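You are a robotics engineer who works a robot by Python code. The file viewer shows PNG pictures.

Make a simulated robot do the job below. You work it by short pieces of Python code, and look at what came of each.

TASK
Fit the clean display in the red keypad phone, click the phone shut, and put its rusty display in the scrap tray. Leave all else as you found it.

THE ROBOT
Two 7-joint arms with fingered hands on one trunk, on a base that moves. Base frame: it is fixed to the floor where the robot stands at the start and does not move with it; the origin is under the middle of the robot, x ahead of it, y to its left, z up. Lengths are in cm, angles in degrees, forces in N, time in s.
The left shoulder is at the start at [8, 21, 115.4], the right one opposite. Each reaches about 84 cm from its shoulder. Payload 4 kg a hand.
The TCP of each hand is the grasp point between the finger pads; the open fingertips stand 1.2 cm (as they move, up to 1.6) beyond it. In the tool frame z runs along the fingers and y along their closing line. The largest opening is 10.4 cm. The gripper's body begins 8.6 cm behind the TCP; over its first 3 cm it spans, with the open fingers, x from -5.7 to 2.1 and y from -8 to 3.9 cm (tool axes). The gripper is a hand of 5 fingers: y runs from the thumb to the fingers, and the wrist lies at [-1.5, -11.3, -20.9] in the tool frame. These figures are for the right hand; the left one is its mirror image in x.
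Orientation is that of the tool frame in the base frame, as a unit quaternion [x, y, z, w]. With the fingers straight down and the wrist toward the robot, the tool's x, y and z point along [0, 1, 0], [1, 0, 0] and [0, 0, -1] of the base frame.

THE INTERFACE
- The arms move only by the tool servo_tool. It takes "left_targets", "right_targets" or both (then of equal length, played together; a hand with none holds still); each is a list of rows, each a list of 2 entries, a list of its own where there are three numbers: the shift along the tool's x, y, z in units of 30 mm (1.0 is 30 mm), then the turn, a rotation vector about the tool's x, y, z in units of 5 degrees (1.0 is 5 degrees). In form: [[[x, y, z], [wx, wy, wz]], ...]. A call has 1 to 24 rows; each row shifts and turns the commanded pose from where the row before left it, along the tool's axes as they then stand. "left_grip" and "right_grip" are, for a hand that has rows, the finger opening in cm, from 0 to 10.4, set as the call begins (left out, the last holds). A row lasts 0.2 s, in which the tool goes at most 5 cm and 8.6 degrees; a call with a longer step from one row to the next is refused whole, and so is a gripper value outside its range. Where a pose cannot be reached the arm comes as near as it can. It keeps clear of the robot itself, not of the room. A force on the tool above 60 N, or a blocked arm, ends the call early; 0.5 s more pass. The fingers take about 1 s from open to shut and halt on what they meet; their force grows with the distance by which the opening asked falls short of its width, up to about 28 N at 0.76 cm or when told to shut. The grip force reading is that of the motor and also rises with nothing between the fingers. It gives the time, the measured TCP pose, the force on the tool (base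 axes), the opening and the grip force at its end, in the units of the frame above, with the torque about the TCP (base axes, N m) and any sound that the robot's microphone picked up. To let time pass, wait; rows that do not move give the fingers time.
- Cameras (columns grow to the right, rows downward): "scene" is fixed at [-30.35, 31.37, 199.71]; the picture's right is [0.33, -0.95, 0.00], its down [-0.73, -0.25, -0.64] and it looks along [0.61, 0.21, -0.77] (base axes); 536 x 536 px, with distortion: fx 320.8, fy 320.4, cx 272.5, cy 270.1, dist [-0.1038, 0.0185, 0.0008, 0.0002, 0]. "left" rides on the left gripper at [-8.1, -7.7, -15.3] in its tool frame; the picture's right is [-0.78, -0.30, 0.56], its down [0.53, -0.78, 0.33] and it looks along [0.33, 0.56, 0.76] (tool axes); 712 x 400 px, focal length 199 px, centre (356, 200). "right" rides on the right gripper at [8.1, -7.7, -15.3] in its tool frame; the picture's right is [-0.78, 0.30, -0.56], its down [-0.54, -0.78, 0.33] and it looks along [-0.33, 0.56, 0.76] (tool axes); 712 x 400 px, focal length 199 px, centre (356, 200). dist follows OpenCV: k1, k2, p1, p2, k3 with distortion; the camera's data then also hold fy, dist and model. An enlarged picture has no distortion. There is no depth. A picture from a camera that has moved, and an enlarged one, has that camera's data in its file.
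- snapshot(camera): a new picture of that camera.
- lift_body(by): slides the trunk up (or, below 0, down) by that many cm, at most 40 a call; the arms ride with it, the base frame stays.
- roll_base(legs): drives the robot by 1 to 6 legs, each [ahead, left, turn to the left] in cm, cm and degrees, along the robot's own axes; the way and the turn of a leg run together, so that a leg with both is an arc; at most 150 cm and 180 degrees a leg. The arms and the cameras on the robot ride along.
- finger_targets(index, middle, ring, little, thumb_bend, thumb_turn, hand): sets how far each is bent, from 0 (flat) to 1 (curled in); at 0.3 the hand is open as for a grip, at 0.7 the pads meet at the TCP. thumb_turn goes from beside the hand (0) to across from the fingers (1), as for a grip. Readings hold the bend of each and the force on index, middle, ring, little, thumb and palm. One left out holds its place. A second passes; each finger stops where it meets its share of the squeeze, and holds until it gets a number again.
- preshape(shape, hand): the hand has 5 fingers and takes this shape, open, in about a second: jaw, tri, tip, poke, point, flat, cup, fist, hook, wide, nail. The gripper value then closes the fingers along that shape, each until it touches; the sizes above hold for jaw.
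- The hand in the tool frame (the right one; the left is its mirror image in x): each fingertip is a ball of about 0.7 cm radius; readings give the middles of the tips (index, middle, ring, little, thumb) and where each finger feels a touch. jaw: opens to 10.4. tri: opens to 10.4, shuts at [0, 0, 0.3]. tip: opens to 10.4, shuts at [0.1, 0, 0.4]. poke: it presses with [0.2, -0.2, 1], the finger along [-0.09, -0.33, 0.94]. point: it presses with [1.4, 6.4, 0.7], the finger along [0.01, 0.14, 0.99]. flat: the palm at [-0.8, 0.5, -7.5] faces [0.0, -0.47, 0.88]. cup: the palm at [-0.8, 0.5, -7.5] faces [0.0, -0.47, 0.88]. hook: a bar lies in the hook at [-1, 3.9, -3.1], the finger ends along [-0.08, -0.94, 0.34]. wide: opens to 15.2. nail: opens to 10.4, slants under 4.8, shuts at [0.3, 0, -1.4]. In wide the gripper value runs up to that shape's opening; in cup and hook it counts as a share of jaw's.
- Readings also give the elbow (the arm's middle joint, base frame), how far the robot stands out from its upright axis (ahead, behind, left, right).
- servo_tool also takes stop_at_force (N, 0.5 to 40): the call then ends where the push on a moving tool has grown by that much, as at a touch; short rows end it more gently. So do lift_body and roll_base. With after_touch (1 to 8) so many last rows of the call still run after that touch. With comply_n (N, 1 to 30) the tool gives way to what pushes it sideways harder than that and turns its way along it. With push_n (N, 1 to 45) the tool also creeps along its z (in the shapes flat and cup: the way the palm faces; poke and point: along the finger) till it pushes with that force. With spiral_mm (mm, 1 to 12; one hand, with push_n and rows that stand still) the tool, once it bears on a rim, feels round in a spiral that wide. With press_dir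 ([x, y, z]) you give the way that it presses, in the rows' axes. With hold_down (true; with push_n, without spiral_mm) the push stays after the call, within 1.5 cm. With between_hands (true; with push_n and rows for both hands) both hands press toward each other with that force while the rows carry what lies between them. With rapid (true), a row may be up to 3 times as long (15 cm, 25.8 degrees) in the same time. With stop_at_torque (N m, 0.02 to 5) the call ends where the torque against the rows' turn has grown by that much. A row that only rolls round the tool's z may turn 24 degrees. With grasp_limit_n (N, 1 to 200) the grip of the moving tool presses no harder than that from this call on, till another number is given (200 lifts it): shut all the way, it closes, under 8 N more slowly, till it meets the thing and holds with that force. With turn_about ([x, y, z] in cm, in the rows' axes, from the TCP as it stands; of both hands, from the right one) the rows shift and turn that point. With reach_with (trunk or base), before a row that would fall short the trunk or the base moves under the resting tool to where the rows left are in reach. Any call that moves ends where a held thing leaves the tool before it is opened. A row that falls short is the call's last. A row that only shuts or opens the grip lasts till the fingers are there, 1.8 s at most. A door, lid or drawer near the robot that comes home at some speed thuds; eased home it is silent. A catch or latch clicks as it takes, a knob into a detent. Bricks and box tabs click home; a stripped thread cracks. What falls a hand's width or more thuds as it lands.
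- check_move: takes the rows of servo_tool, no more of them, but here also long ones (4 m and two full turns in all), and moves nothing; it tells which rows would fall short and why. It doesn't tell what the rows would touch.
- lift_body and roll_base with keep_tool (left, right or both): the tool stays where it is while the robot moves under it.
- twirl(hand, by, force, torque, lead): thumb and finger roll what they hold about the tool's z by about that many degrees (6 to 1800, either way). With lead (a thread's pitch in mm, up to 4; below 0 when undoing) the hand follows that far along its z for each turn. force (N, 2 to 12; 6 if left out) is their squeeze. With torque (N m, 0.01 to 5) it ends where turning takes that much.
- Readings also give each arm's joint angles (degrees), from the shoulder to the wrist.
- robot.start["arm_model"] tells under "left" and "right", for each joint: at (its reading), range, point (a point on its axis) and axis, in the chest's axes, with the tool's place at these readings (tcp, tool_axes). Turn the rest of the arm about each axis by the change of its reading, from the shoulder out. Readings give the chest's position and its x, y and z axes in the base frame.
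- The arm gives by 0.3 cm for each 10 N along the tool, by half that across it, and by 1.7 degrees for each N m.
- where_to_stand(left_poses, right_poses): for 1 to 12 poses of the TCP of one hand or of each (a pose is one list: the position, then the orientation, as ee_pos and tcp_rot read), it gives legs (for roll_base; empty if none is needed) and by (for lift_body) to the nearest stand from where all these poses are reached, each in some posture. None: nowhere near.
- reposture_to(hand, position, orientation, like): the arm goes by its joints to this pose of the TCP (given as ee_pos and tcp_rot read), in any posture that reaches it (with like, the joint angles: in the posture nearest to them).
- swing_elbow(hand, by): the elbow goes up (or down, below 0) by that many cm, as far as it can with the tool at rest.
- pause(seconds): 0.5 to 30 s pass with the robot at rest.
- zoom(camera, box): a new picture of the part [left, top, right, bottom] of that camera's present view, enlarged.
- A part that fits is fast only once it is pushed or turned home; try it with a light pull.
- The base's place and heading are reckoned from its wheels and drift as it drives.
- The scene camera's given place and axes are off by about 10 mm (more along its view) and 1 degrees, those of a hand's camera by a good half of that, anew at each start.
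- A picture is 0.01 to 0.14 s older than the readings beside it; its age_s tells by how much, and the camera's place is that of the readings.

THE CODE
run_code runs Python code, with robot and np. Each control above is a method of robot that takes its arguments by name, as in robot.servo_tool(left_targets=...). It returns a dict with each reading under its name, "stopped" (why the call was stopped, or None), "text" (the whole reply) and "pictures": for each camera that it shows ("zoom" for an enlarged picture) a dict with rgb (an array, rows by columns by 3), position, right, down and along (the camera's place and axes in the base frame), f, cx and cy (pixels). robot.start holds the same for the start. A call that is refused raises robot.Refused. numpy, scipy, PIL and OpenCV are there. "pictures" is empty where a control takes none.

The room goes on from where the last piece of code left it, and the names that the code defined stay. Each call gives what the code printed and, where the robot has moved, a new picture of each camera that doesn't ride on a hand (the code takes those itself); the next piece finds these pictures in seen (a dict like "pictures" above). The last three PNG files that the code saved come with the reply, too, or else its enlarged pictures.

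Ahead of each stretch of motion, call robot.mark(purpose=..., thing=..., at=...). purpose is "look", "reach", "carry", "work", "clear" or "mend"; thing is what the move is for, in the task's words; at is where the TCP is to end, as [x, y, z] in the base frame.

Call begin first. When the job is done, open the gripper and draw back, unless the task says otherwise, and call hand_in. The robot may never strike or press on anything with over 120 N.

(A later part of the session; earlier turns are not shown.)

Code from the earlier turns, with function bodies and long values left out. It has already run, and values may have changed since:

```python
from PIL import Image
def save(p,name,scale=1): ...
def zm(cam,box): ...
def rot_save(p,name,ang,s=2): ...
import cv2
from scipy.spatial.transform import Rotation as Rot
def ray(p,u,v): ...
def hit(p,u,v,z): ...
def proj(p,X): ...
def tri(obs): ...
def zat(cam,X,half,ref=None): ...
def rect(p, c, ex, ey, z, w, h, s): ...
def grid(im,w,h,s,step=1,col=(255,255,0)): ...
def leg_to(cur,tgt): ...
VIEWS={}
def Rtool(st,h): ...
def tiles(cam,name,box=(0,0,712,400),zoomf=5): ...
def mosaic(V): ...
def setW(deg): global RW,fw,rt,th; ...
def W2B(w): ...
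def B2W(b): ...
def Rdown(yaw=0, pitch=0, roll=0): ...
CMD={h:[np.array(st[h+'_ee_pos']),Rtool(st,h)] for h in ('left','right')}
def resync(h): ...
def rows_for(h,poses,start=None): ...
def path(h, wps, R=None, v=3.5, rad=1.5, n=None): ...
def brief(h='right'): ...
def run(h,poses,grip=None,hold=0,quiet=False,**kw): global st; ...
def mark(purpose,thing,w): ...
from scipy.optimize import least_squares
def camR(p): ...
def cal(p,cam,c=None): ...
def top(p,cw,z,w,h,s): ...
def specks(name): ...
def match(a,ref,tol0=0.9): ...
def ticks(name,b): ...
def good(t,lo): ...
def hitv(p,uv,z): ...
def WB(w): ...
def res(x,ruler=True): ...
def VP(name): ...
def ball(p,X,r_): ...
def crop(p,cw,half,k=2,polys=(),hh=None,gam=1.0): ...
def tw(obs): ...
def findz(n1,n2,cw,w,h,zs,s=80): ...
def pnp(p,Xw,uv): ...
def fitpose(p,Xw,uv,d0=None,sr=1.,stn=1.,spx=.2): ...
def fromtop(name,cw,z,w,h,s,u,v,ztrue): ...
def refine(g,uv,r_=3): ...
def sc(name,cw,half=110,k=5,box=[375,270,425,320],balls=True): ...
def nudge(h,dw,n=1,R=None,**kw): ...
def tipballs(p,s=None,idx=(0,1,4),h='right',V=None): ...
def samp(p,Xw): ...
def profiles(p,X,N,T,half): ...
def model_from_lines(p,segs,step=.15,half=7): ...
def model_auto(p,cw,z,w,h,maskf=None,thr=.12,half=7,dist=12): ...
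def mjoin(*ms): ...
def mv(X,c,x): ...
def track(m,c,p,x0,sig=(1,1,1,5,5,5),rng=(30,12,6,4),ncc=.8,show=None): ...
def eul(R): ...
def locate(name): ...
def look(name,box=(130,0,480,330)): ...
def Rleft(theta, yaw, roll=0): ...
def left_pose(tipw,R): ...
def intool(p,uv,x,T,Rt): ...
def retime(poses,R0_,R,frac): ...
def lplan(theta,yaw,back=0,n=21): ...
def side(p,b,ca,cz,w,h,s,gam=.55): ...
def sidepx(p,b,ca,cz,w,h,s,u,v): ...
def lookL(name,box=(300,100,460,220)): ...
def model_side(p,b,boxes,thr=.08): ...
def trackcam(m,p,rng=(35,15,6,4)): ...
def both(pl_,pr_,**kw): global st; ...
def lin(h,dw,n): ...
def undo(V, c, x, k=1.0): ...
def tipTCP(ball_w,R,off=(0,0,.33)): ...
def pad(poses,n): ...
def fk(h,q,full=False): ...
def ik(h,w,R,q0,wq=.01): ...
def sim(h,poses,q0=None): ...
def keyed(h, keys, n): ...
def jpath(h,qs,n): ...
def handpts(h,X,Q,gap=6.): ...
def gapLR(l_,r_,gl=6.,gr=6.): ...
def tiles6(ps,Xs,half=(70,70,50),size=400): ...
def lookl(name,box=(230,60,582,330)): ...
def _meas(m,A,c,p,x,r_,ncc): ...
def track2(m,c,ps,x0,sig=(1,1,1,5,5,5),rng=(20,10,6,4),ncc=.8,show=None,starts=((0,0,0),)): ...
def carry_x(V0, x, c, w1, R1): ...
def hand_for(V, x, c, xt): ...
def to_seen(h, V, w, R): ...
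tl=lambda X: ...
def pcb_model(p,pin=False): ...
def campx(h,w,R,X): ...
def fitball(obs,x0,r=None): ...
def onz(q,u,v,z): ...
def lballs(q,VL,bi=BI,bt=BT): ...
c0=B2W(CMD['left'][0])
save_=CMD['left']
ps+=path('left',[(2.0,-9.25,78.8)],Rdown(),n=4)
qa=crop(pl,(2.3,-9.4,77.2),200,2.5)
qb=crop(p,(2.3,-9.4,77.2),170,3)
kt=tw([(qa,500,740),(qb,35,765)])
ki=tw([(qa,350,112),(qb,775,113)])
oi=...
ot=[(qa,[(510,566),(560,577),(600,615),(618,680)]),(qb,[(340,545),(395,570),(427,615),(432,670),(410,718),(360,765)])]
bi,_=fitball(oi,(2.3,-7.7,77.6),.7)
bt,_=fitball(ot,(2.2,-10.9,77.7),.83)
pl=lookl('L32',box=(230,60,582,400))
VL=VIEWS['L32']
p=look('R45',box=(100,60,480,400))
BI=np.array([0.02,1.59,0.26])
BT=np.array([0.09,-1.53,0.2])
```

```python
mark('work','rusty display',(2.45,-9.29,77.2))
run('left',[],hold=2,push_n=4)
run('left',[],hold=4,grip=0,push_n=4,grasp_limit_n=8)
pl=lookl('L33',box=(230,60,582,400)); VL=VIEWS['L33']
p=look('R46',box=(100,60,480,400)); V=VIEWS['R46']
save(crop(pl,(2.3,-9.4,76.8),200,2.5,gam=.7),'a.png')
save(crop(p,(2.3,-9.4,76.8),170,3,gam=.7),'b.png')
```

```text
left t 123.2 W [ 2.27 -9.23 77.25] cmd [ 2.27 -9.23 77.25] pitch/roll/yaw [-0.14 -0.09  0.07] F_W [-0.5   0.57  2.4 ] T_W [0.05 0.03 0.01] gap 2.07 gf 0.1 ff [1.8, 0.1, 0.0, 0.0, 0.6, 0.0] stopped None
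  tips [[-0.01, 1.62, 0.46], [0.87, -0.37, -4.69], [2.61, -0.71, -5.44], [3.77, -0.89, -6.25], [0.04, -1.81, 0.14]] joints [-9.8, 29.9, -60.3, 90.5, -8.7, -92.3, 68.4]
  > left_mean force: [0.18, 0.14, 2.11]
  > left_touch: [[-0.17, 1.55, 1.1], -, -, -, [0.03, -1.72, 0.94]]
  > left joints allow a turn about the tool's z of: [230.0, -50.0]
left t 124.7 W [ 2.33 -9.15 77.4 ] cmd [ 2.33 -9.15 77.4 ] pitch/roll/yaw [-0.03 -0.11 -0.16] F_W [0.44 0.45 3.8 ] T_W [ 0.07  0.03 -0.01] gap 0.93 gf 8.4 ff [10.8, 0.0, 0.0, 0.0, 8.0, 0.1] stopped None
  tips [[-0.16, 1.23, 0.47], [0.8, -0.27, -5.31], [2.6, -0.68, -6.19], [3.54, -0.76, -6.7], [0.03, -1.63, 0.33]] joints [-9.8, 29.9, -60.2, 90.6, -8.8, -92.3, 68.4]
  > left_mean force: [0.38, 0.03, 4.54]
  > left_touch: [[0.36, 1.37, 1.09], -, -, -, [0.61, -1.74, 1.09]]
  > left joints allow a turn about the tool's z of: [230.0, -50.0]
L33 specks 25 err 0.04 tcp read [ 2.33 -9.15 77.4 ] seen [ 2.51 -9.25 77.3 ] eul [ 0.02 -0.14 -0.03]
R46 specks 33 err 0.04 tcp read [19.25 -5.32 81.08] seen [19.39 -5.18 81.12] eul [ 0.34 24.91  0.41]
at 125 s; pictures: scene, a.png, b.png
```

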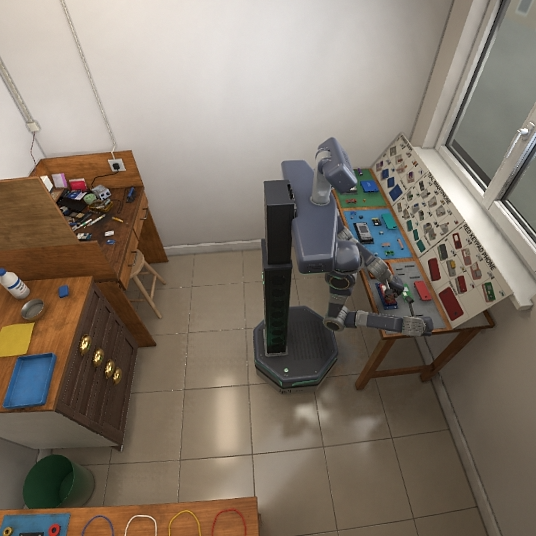

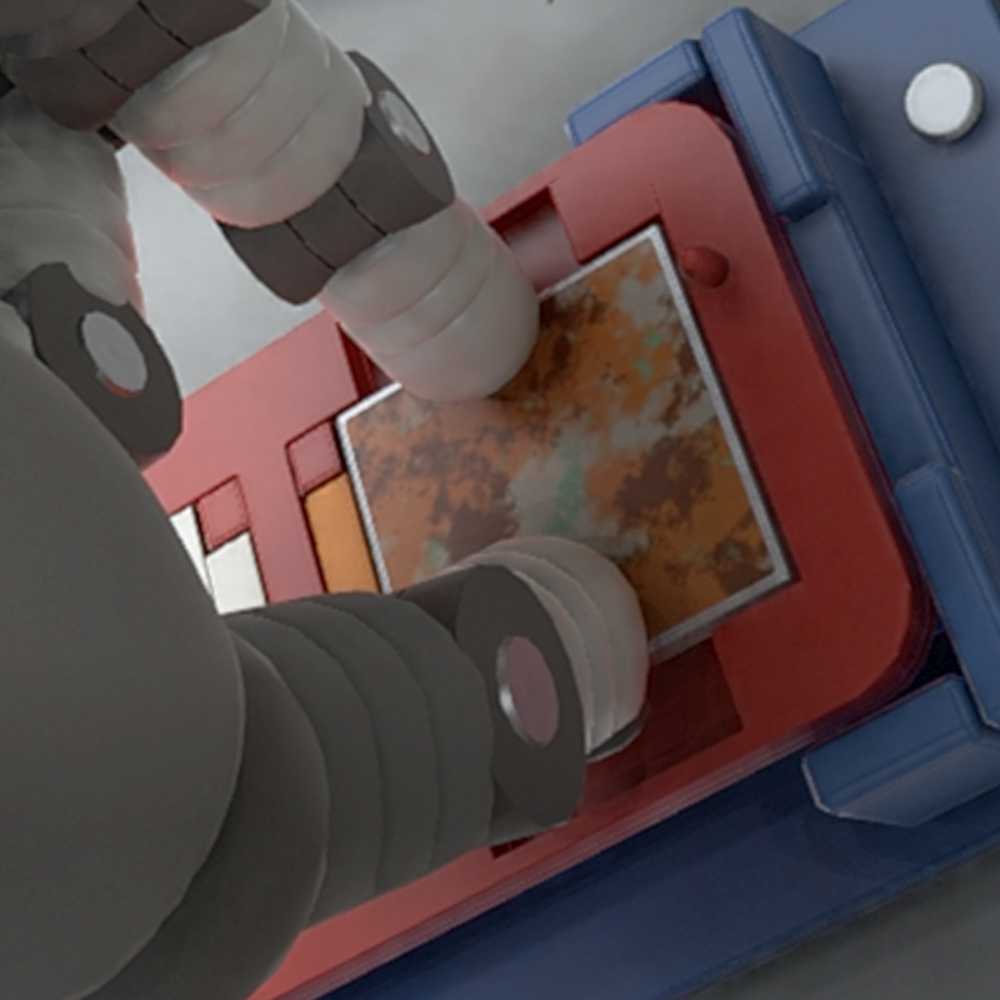

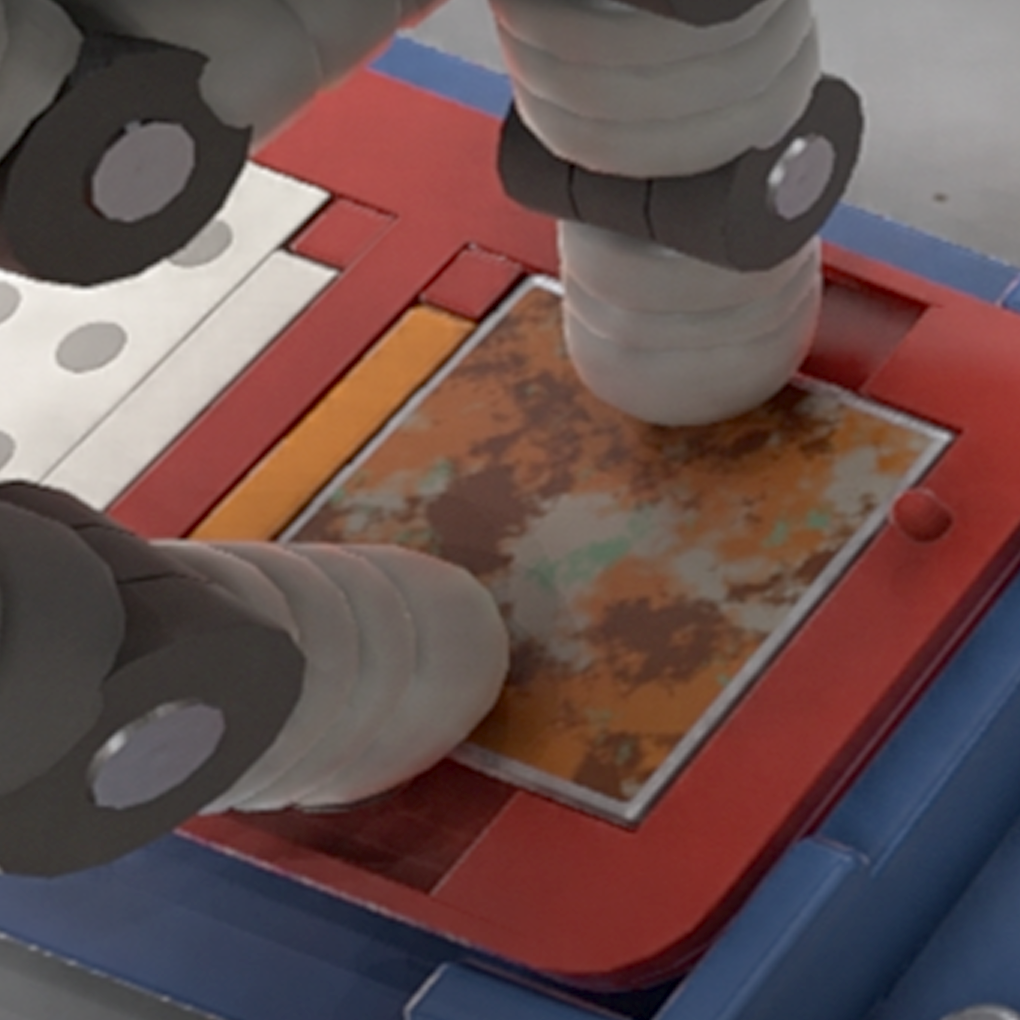

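```python
mark('carry','rusty display',(2.5,-9.25,78.9))
run('left',[(CMD['left'][0]+[0,0,z],CMD['left'][1]) for z in (0.15,0.4,0.8,1.3,1.7)])
pl=lookl('L34',box=(230,60,582,400)); VL=VIEWS['L34']
p=look('R47',box=(100,60,480,400)); V=VIEWS['R47']
save(crop(pl,(2.3,-9.4,77.3),220,2.3,gam=.7),'a.png')
save(crop(p,(2.3,-9.4,77.3),200,2.5,gam=.7),'b.png')
```

```text
left t 126.1 W [ 2.38 -9.16 79.04] cmd [ 2.33 -9.15 79.1 ] pitch/roll/yaw [-0.27 -0.17 -0.16] F_W [ 0.42 -1.42  0.3 ] T_W [-0.03 -0.03  0.  ] gap 0.91 gf 7.6 ff [7.6, 0.0, 0.0, 0.0, 7.2, 0.1] stopped None
  tips [[-0.16, 1.23, 0.47], [0.78, -0.21, -5.99], [2.57, -0.4, -6.62], [3.7, -0.45, -7.09], [0.03, -1.63, 0.33]] joints [-10.7, 31.4, -59.1, 92.4, -7.6, -95.2, 67.6]
  > left_touch: [[0.39, 1.41, 1.13], -, -, -, [0.59, -1.67, 1.1]]
  > left joints allow a turn about the tool's z of: [230.0, -40.0]
L34 specks 26 err 0.04 tcp read [ 2.38 -9.16 79.04] seen [ 2.56 -9.34 78.94] eul [-0.15 -0.08 -0.06]
R47 specks 32 err 0.05 tcp read [19.26 -5.32 81.07] seen [19.4  -5.18 81.11] eul [ 0.33 24.93  0.41]
at 126 s; pictures: scene, a.png, b.png
```

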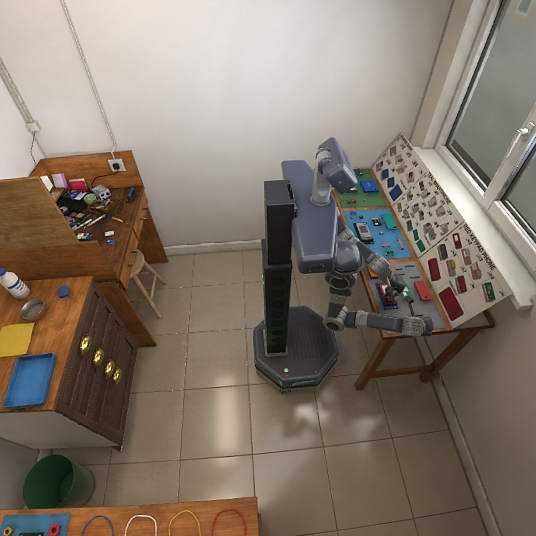

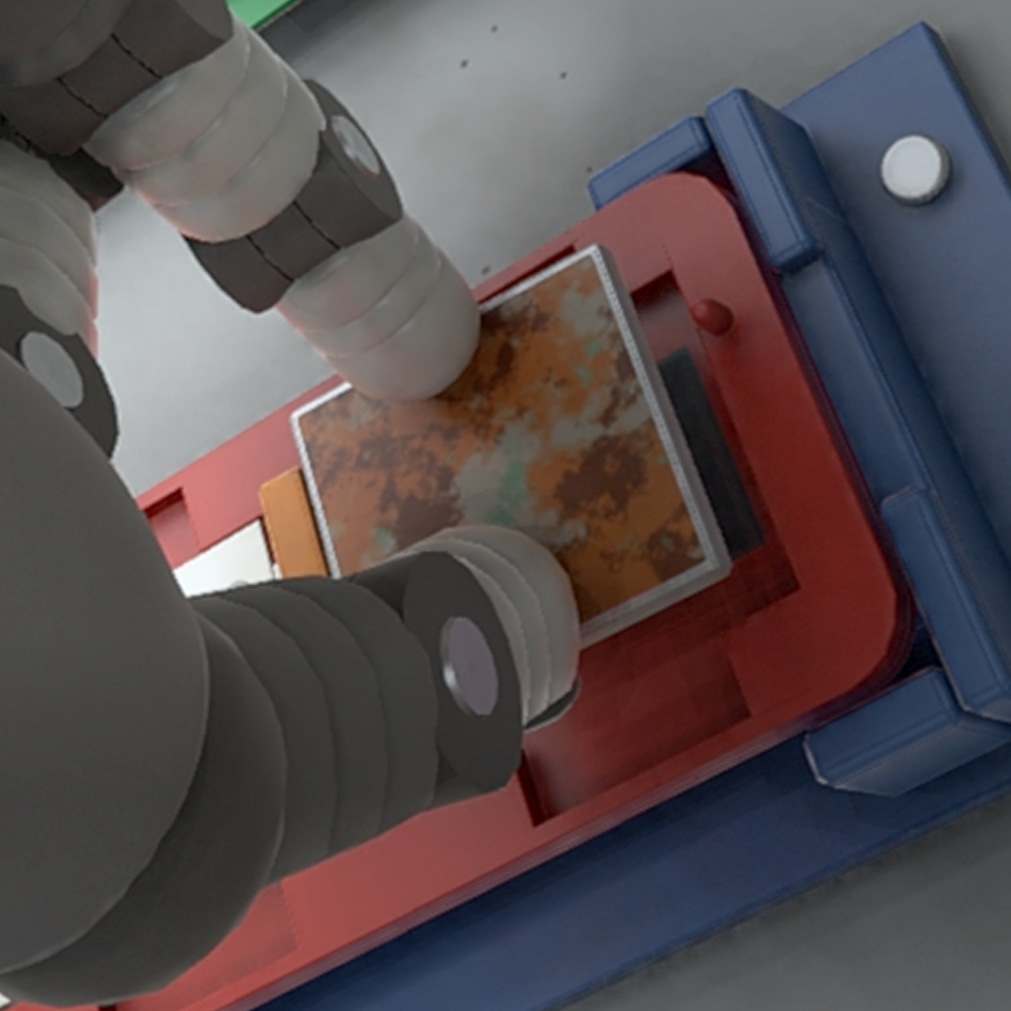

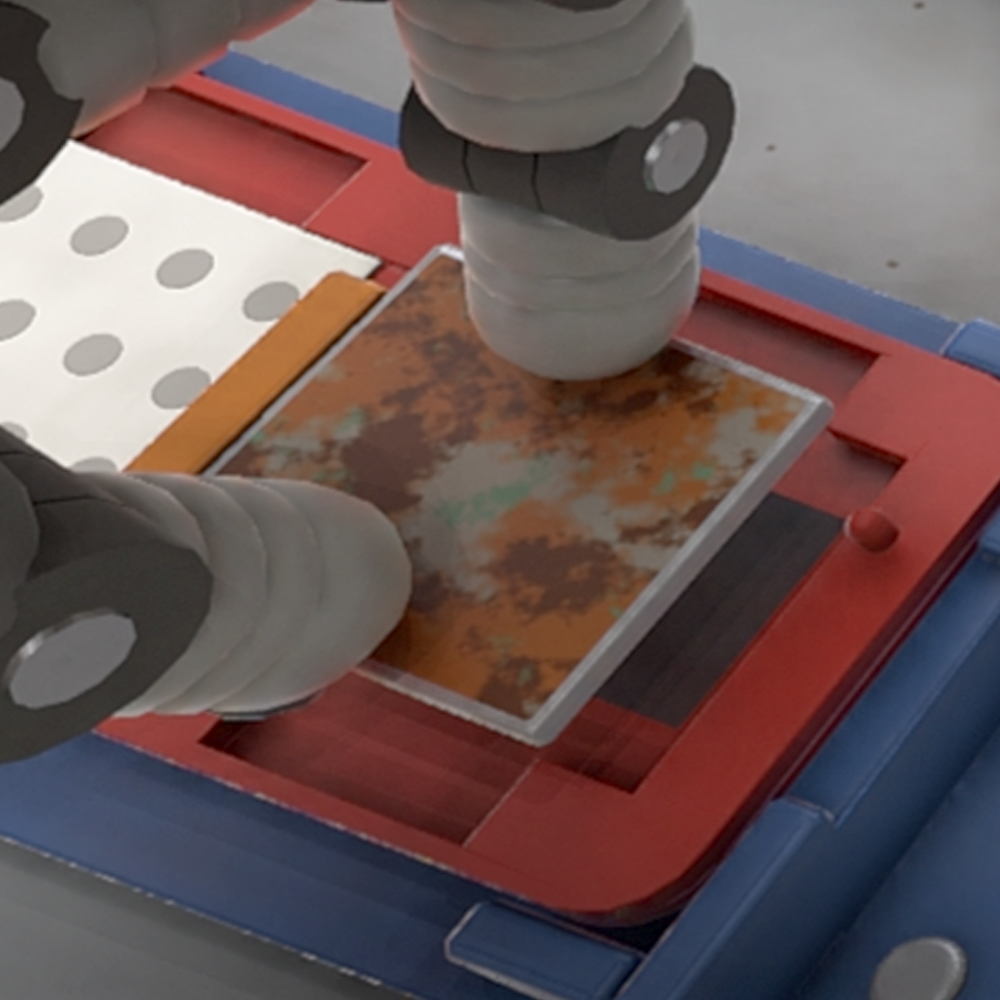

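```python
p32=VP('R32')
im=top(p32,(10.4,8.3),74.53,5,4.4,200); Image.fromarray(grid(im,5,4.4,200,step=.5)).save('a.png')
q=VP('R35'); V35=VIEWS['R35']
Image.fromarray(np.hstack([grid(top(q,(10.4,8.3),76.8,5,4.4,150),5,4.4,150,step=.5),grid(top(VP('L22'),(10.4,8.3),76.8,5,4.4,150),5,4.4,150,step=.5)])).save('b.png')
# same tool-frame crop now and at pick-up
def toolcrop(n,k=2.5):
    V_=VIEWS[n]; return crop(VP(n),B2W(W2B(V_['tcp'])+V_['R']@np.array([0,0,-.9])),190,k,gam=.7)['rgb']
A_,B_=toolcrop('R35',2),toolcrop('R47',2); Image.fromarray(np.hstack([A_,B_])).save('c.png')
```

```text
at 126 s; pictures: a.png, b.png, c.png
```

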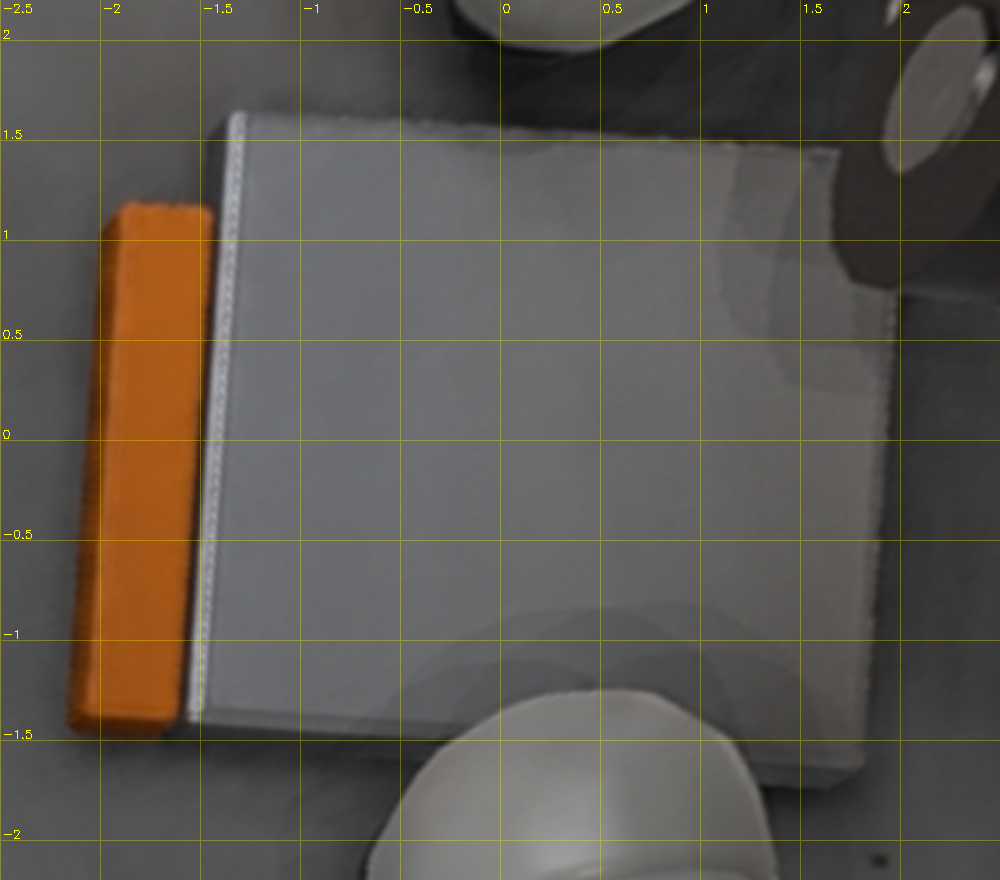

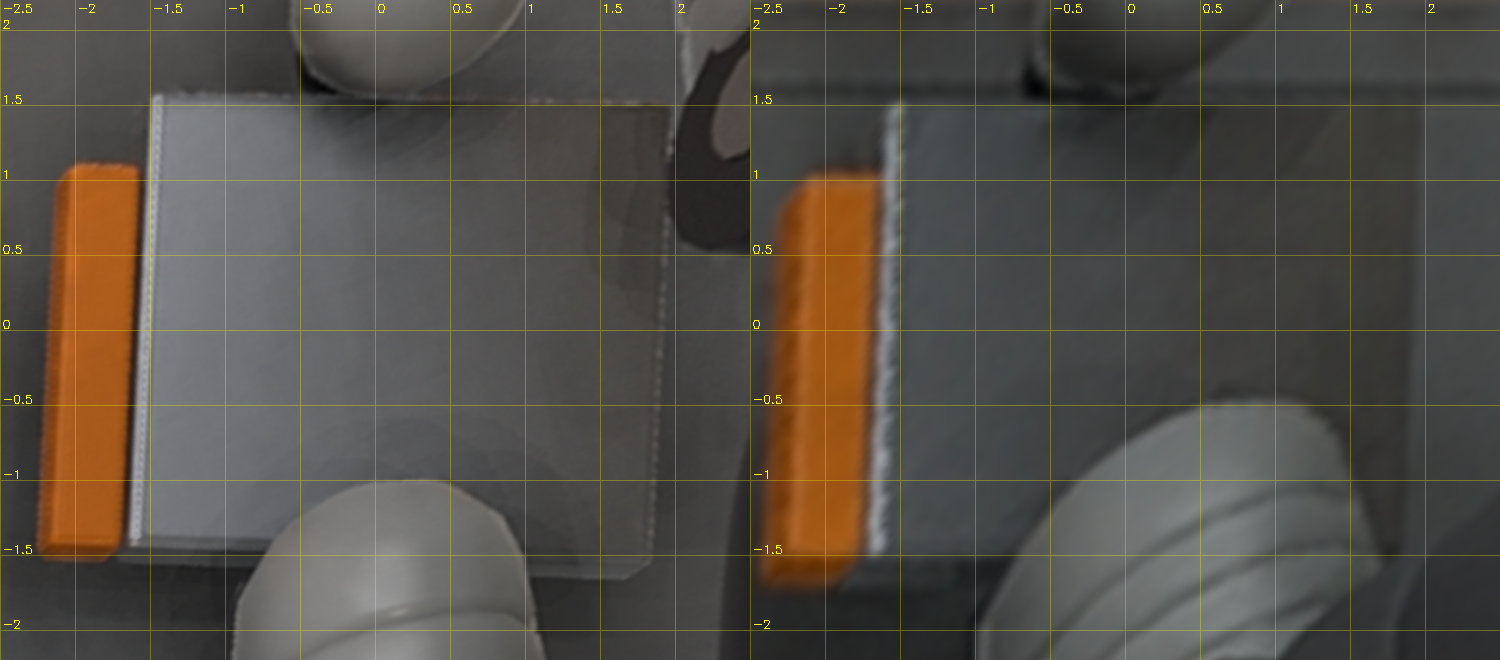

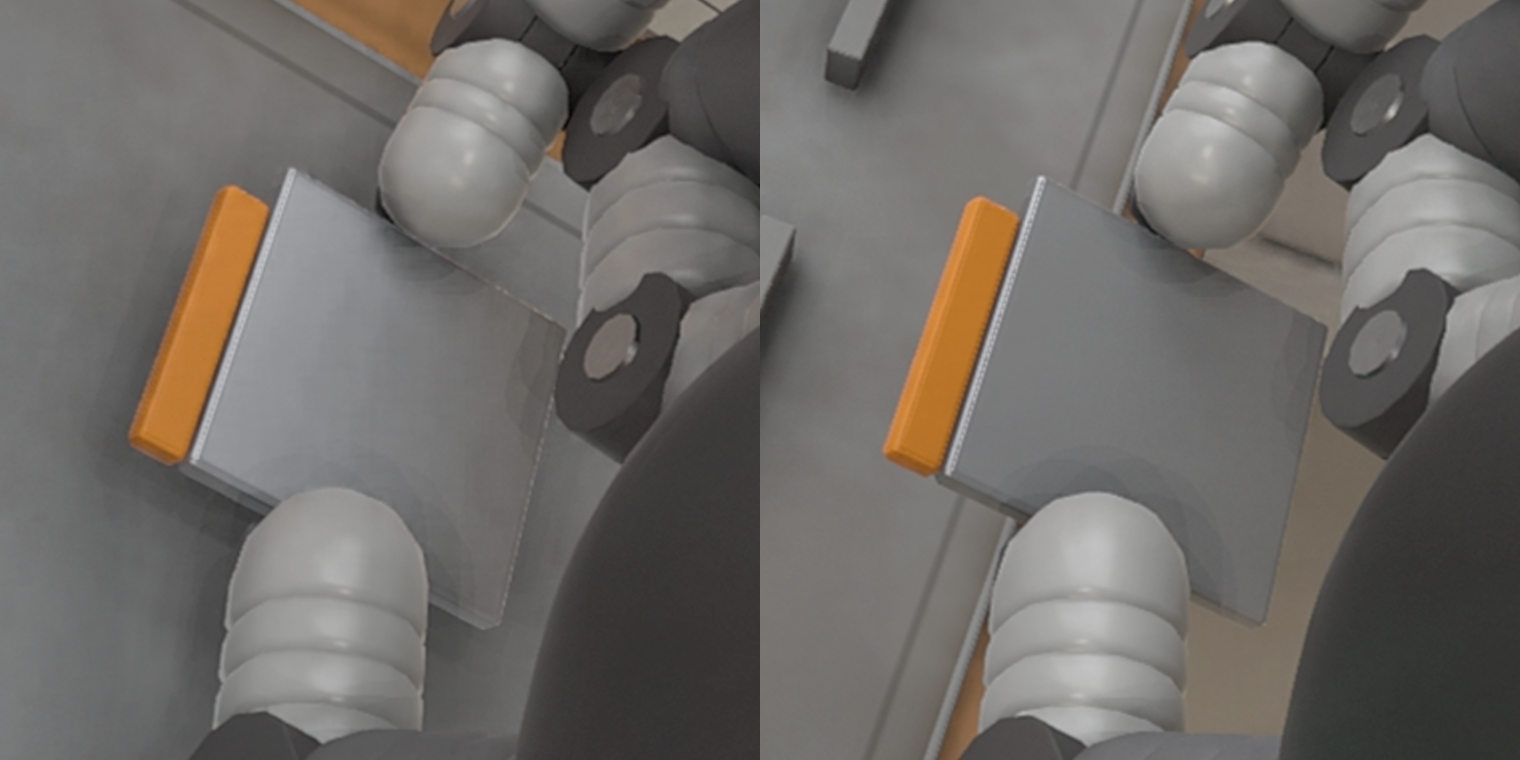

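```python
DW,DH,DT=3.38,3.05,0.27
DC=np.array([[-DW/2,DH/2,0],[DW/2,DH/2,0],[DW/2,-DH/2,0],[-DW/2,-DH/2,0]])  # FL FR NR NL
def dpts(x,P=DC): return np.array(x[:3])+Rot.from_euler('xyz',x[3:],degrees=True).apply(P)
def fitd(obs,x0,sig=(1,1,1,10,10,10)):
    x0=np.array(x0,float)
    def f(x):
        C=dpts(x); return np.concatenate([(proj(q,WB(C[i:i+1]))[0]-uv)/(q['f']/1000) for q,d in obs for i,uv in d.items()]+[(x-x0)/np.array(sig)])
    so=least_squares(f,x0); print('fit',so.x,'res',np.round(so.fun[:-6],1),'sd',np.sqrt(np.diag(np.linalg.inv(so.jac.T@so.jac)))); return so.x
def tcrop(n,k=2):
    V_=VIEWS[n]; return crop(VP(n),B2W(W2B(V_['tcp'])+V_['R']@np.array([0,0,-.9])),190,k,gam=.7)
def in_tool(V_,x): 
    return V_['R'].T@RW@(np.array(x[:3])-V_['tcp']), V_['R'].T@RW@Rot.from_euler('xyz',x[3:],degrees=True).as_matrix()
def from_tool(w,R,t):
    return np.r_[np.array(w)+RW.T@R@t[0],Rot.from_matrix(RW.T@R@t[1]).as_euler('xyz',degrees=True)]
def hand_to(t,x):
    R=RW@Rot.from_euler('xyz',x[3:],degrees=True).as_matrix()@t[1].T; return np.array(x[:3])-RW.T@R@t[0],R
qL=crop(VP('L22'),V35['tcp']+[0,0,1],200,2.4)
x35=fitd([(tcrop('R35'),{0:(290,168),1:(566,327),2:(501,624),3:(192,461)}),(qL,{0:(348,453),1:(530,409),3:(437,568)})],(10.6,8.35,76.8,0,0,-2))
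t35=in_tool(V35,x35); print(t35[0],from_tool((0,0,0),Rdown(),t35))
V47=VIEWS['R47']
x47=fitd([(tcrop('R47'),{0:(281,177),1:(567,326),2:(506,622),3:(185,473)})],from_tool(V47['tcp'],V47['R'],t35),sig=(.05,.05,.03,1.5,10,10))
t47=in_tool(V47,x47); print(t47[0],from_tool((0,0,0),Rdown(),t47))
# pocket from the views with the display lifted
Image.fromarray(np.hstack([grid(top(VP('L31'),(2.2,-9.3),76.35,5,5.4,150),5,5.4,150,step=.5),grid(top(VP('R47'),(2.2,-9.3),76.35,5,5.4,150),5,5.4,150,step=.5)])).save('a.png')
```

```text
fit [10.62  8.37 76.72 -0.8  -2.97 -2.75] res [-0.4 -0.6  0.3  0.7 -0.2 -1.2 -0.2  0.3 -0.5 -0.4  1.1  0.7  1.2  0.1] sd [0.03 0.03 0.05 0.59 0.51 0.28]
[-0.19  0.01 -0.83] [ 0.19  0.01  0.83 -0.82 -2.8   1.16]
fit [19.91 -5.21 81.76  0.46 19.36  2.71] res [-0.8 -1.   0.4  0.2  0.1  0.5  0.5 -0.1] sd [0.01 0.02 0.03 0.66 0.64 0.32]
[-0.19 -0.03 -0.81] [ 0.19 -0.03  0.81 -0.85 -5.54  2.21]
at 126 s; pictures: a.png
```

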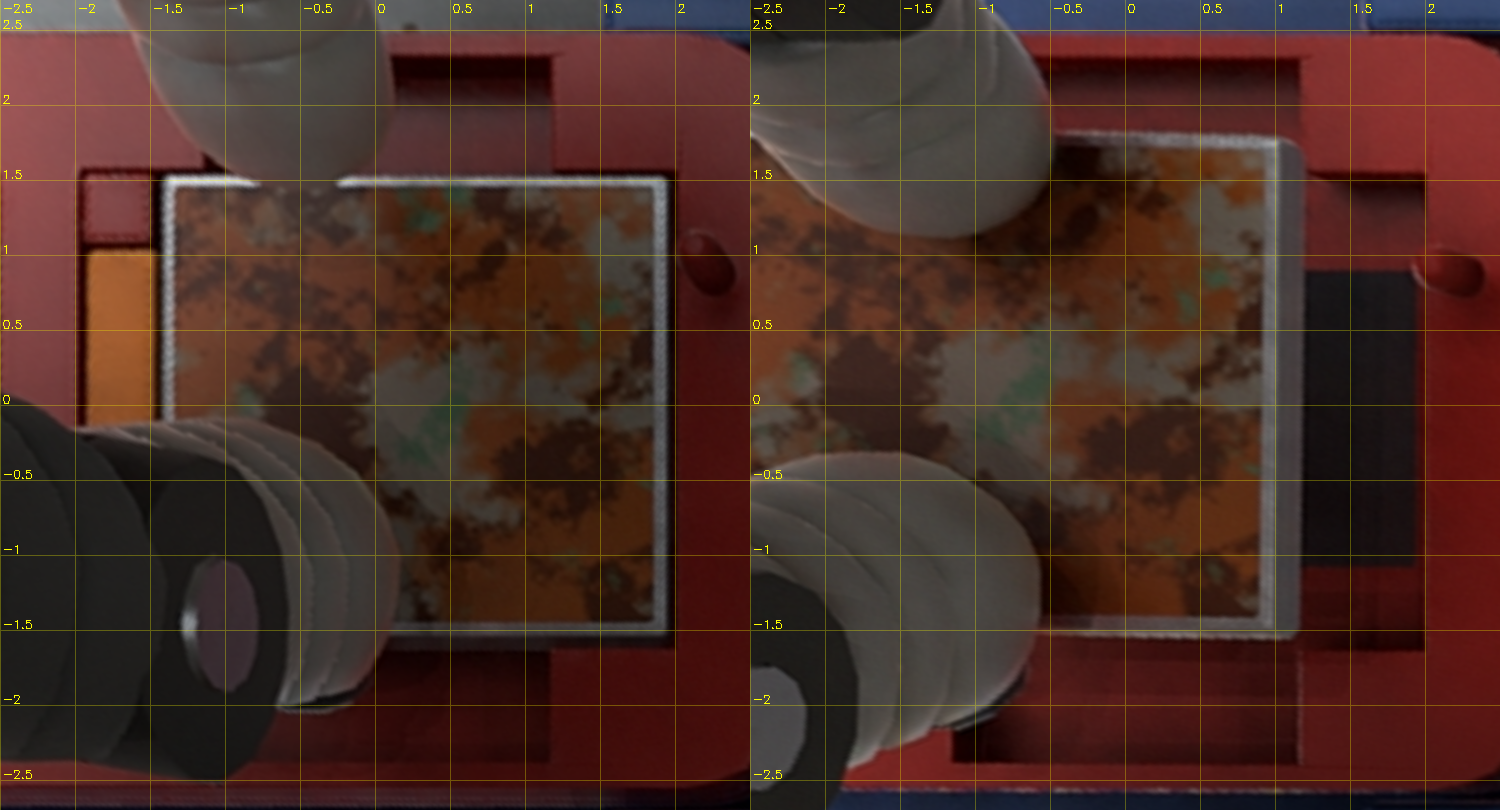

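```python
PK=np.array([2.465,-9.327,76.33,0,0,-0.3])
wR,RR=hand_to(t47,PK+[0,0,1.2,0,0,0]); print(wR,eul(RR))
wR2,RR2=to_seen('right',V47,wR,RR)
pl_=path('left',[(0.5,-9.2,80.6),(-9,-8.8,80.8),(-16,-8.5,79.3)],Rdown(0,0,-38),n=12,rad=3)
pr_=[tuple(CMD['right'])]*2+path('right',[(6,-8.6,79.0),wR2],RR2,n=10,rad=3)
print([gapLR(l,r,1,3)[0] for l,r in zip(pl_,pr_)])
print(gapLR(pl_[-1],(W2B((-0.7,-9.3,77.4)),Rdown())))
print(robot.check_move(left_targets=rows_for('left',pl_),right_targets=rows_for('right',pr_))['text'])
```

```text
[ 2.2  -9.28 76.74] [ 0.63  5.57 -2.44]
[np.float64(4.9), np.float64(6.3), np.float64(7.0), np.float64(7.6), np.float64(7.9), np.float64(8.1), np.float64(8.3), np.float64(8.3), np.float64(8.4), np.float64(8.5), np.float64(8.7), np.float64(8.9)]
(np.float64(5.3), 9, 9)
every row is in reach
left fingertips at the last pose, as now bent (base frame): [[84.9, 15.4, 78.9], [88.5, 18.7, 83.4], [90.0, 19.6, 82.9], [91.1, 20.3, 82.6], [83.9, 18.0, 79.0]]
right fingertips at the last pose, as now bent (base frame): [[69.0, 7.8, 78.0], [66.6, 9.4, 82.2], [65.0, 8.9, 82.7], [63.9, 8.7, 83.1], [67.3, 11.7, 78.1]]
at 126 s; pictures: scene
```

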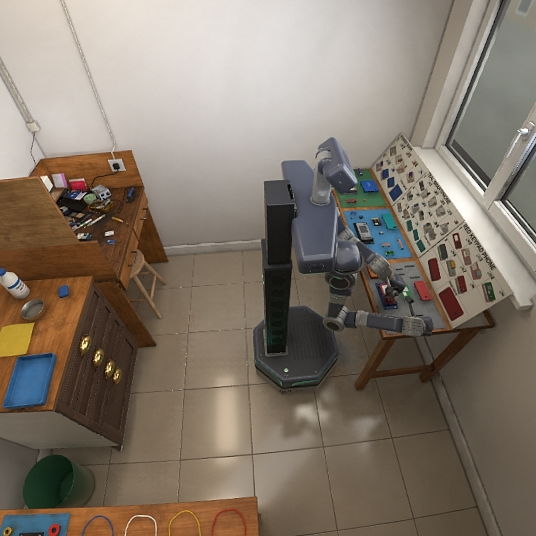

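```python
mark('carry','clean display',wR)
both(pl_,pr_)
pl=lookl('L35',box=(300,60,640,360)); VL=VIEWS['L35']
p=look('R48',box=(130,0,480,400)); V=VIEWS['R48']
xg=from_tool(V['tcp'],V['R'],t47); print(xg)
qr=crop(p,(2.3,-9.3,77.2),200,2.5,[proj(p,WB(dpts(xg)))],gam=.7); ql=crop(pl,(2.3,-9.3,77.2),140,3.6,[proj(pl,WB(dpts(xg)))],gam=.7)
save(qr,'a.png'); save(ql,'b.png'); save(crop(pl,VL['tcp'],330,1.3,gam=.8),'c.png')
```

```text
left t 129.6 W [-15.94  -8.62  79.21] cmd [-16.   -8.5  79.3] pitch/roll/yaw [ -0.24 -37.53   0.13] F_W [ 1.03 -0.39 -0.3 ] T_W [0.02 0.01 0.03] gap 0.91 gf 8.2 ff [7.3, 0.0, 0.1, 0.1, 7.0, 0.0] stopped None
  tips [[-0.16, 1.23, 0.47], [0.78, -0.21, -5.99], [2.57, -0.4, -6.62], [3.7, -0.45, -7.09], [0.03, -1.63, 0.33]] joints [39.8, -11.0, -29.3, 112.4, 34.2, -70.4, -1.6]
  > left_touch: [[0.44, 1.44, 1.24], -, -, -, [0.64, -1.68, 1.09]]
  > left joints allow a turn about the tool's z of: [200.0, -130.0]
  > right joints allow a turn about the tool's z of: [60.0, -240.0]
right t 129.6 W [ 2.19 -9.35 76.61] cmd [ 1.8  -9.1  76.63] pitch/roll/yaw [ 0.85  5.91 -2.68] F_W [-0.58 -0.05  0.6 ] T_W [0.   0.01 0.  ] gap 2.54 gf 4.6 ff [4.2, 0.1, 0.1, 0.1, 4.2, 0.1] stopped None
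  tips [[0.22, 2.04, -1.34], [-0.99, -0.29, -5.72], [-2.54, -0.51, -6.45], [-3.53, -0.68, -6.81], [0.3, -2.2, -1.42]] joints [-5.1, -6.8, -17.4, 114.6, -13.0, -71.4, 26.3]
  > right_touch: [[-0.21, 1.43, -0.8], -, -, -, [-0.07, -1.56, -0.65]]
  > left joints allow a turn about the tool's z of: [200.0, -130.0]
  > right joints allow a turn about the tool's z of: [60.0, -240.0]
L35 specks 29 err 0.05 tcp read [-15.94  -8.62  79.21] seen [-15.84  -8.78  79.1 ] eul [ -0.23 -37.64   0.17]
R48 specks 25 err 0.02 tcp read [ 2.19 -9.35 76.61] seen [ 2.17 -9.43 76.65] eul [ 0.87  5.87 -2.65]
[ 2.43 -9.49 77.43  0.25  0.29 -0.53]
at 130 s; pictures: scene, a.png, b.png, c.png
```

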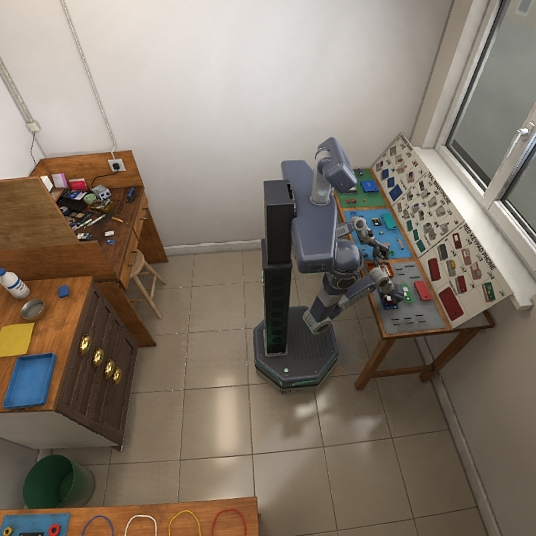

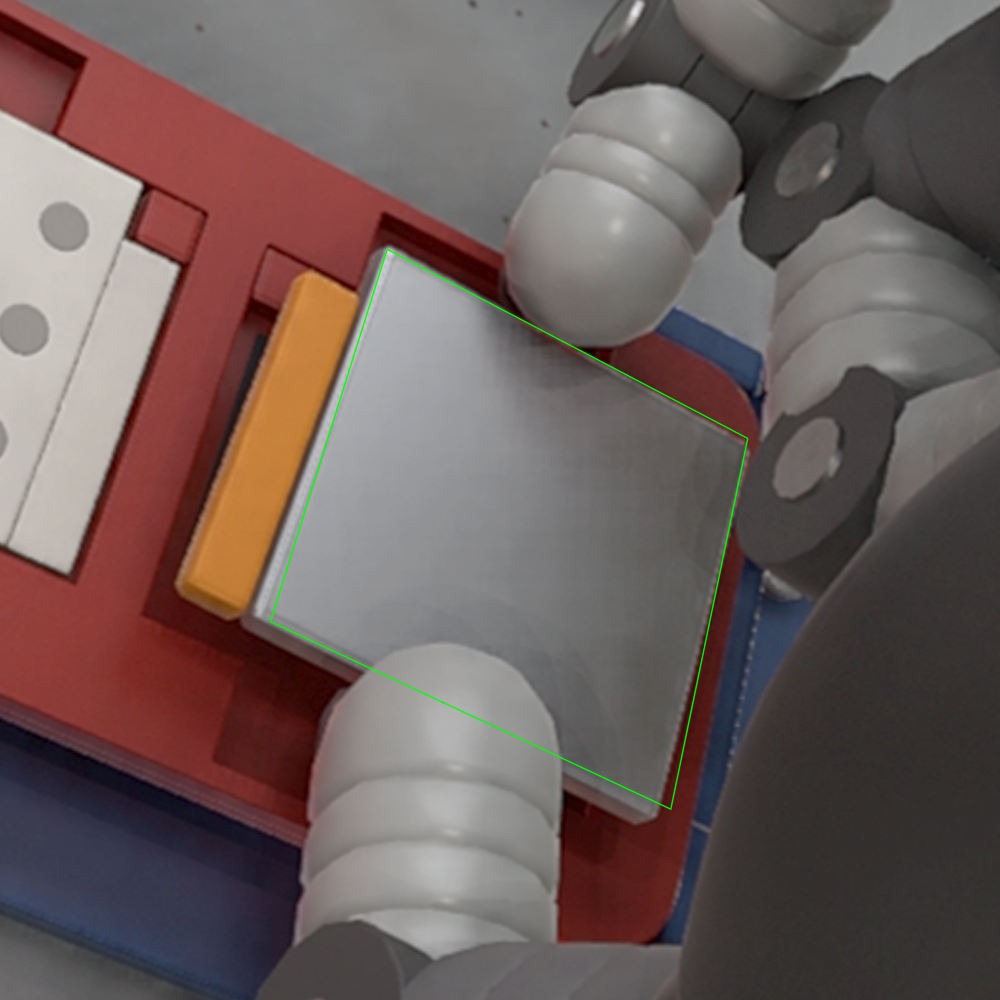

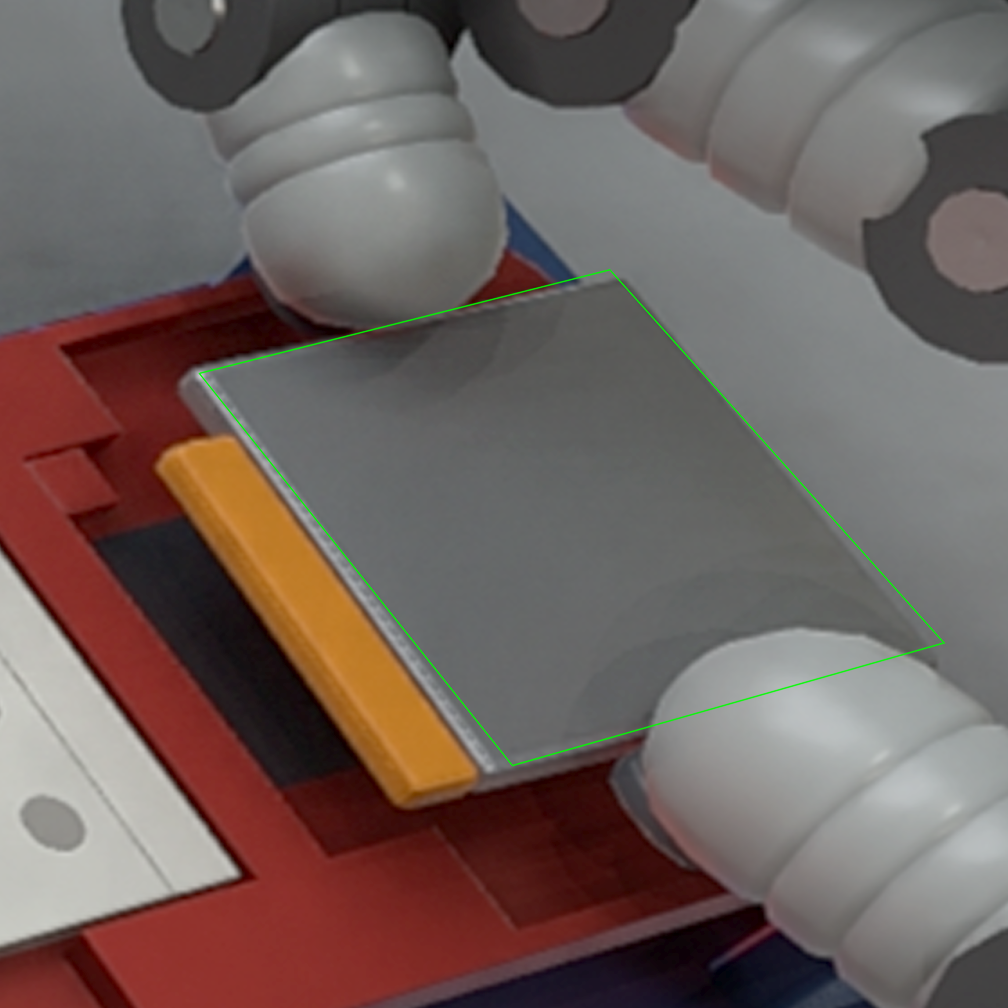

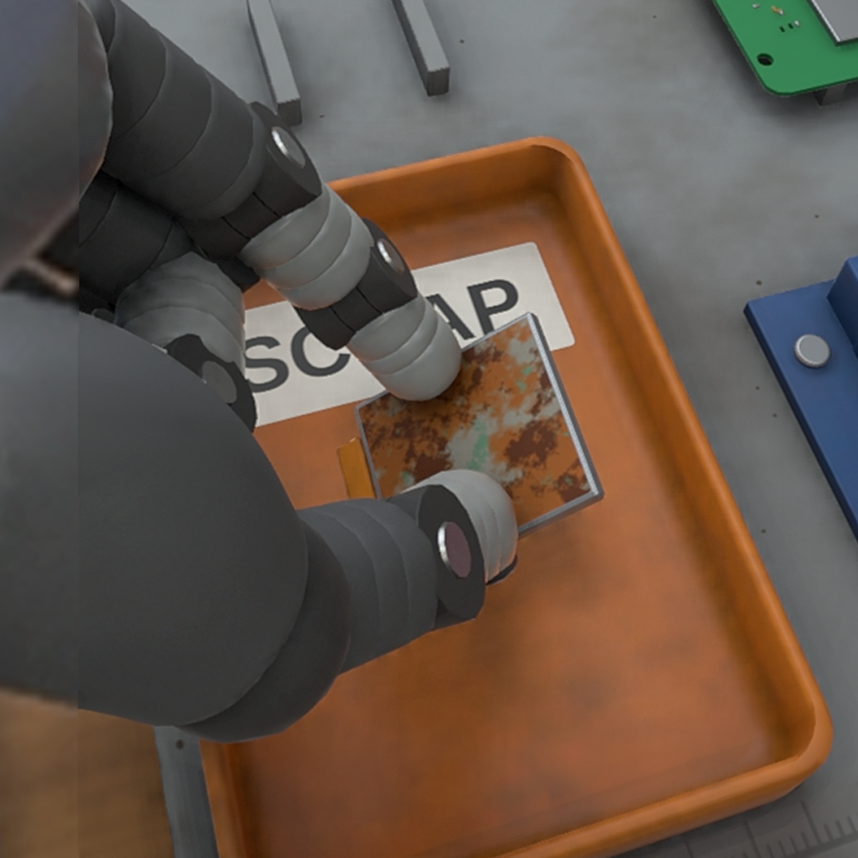

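```python
def corner_sheet(views,P,name,half=16,k=10):
    rows=[];Q=[]
    for q in views:
        qs=[crop(q,c,half,k,gam=.7) for c in P]; Q.append(qs); ims=[]
        for qq,c in zip(qs,P):
            im=qq['rgb'].astype(np.float32); lo,hi=np.percentile(im,1),np.percentile(im,99.5); im=np.clip((im-lo)/(hi-lo)*235+10,0,255).astype(np.uint8)
            for t in range(0,2*half*k,40): 
                cv2.line(im,(t,0),(t,6),(255,255,0),1); cv2.line(im,(0,t),(6,t),(255,255,0),1)
            u=proj(qq,W2B(c))[0]; cv2.circle(im,(int(round(u[0])),int(round(u[1]))),2,(0,255,0),-1); ims.append(im)
        rows.append(np.hstack(ims))
    Image.fromarray(np.vstack(rows)).save(name); return Q
qr=crop(p,(2.3,-9.3,77.2),200,2.5); ql=crop(pl,(2.3,-9.3,77.2),140,3.6)
x48=fitd([(qr,{0:(385,244),1:(749,440),2:(660,806),3:(254,614)}),(ql,{0:(196,368),1:(616,273),3:(488,772)})],xg)
Q=corner_sheet([p,pl],dpts(x48),'a.png',half=18,k=10)
for nm,A_,B_ in (('pocket NL',(143,612),(330,857)),('pocket FL',(270,245),(24,460)),('notch far L',(384,212),(61,346)),('notch near L',(214,762),(516,930)),('keypad NR',(77,582),(256,879))): print(nm,tw([(qr,*A_),(ql,*B_)]),onz(qr,*A_,76.35),onz(ql,*B_,76.35))
Image.fromarray(np.hstack([grid(top(p,(1.2,-9.3),76.35,5,5.4,150),5,5.4,150,step=.5),grid(top(pl,(1.2,-9.3),76.35,5,5.4,150),5,5.4,150,step=.5)])).save('b.png')
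```

```text
fit [ 2.38 -9.49 77.43  1.71 -0.82 -1.76] res [-0.  -0.1 -0.2 -0.5 -0.7  1.4  0.6 -0.  -0.9  0.5  0.2 -1.1  0.2 -0.6] sd [0.02 0.01 0.03 0.57 0.44 0.24]
pocket NL (array([  0.17, -10.92,  76.37]), array([0.01, 0.01])) [  0.18 -10.9   76.35] [  0.19 -10.92  76.35]
pocket FL (array([ 0.23, -7.73, 76.3 ]), array([0.01, 0.01])) [ 0.22 -7.75 76.35] [ 0.18 -7.76 76.35]
notch far L (array([ 1.05, -7.  , 76.35]), array([0., 0.])) [ 1.05 -7.   76.35] [ 1.05 -7.   76.35]
notch near L (array([  1.05, -11.68,  76.3 ]), array([0., 0.])) [  1.03 -11.69  76.35] [  1.   -11.69  76.35]
keypad NR (array([ -0.35, -10.9 ,  76.31]), array([0.01, 0.01])) [ -0.36 -10.9   76.35] [ -0.39 -10.92  76.35]
at 130 s; pictures: a.png, b.png
```

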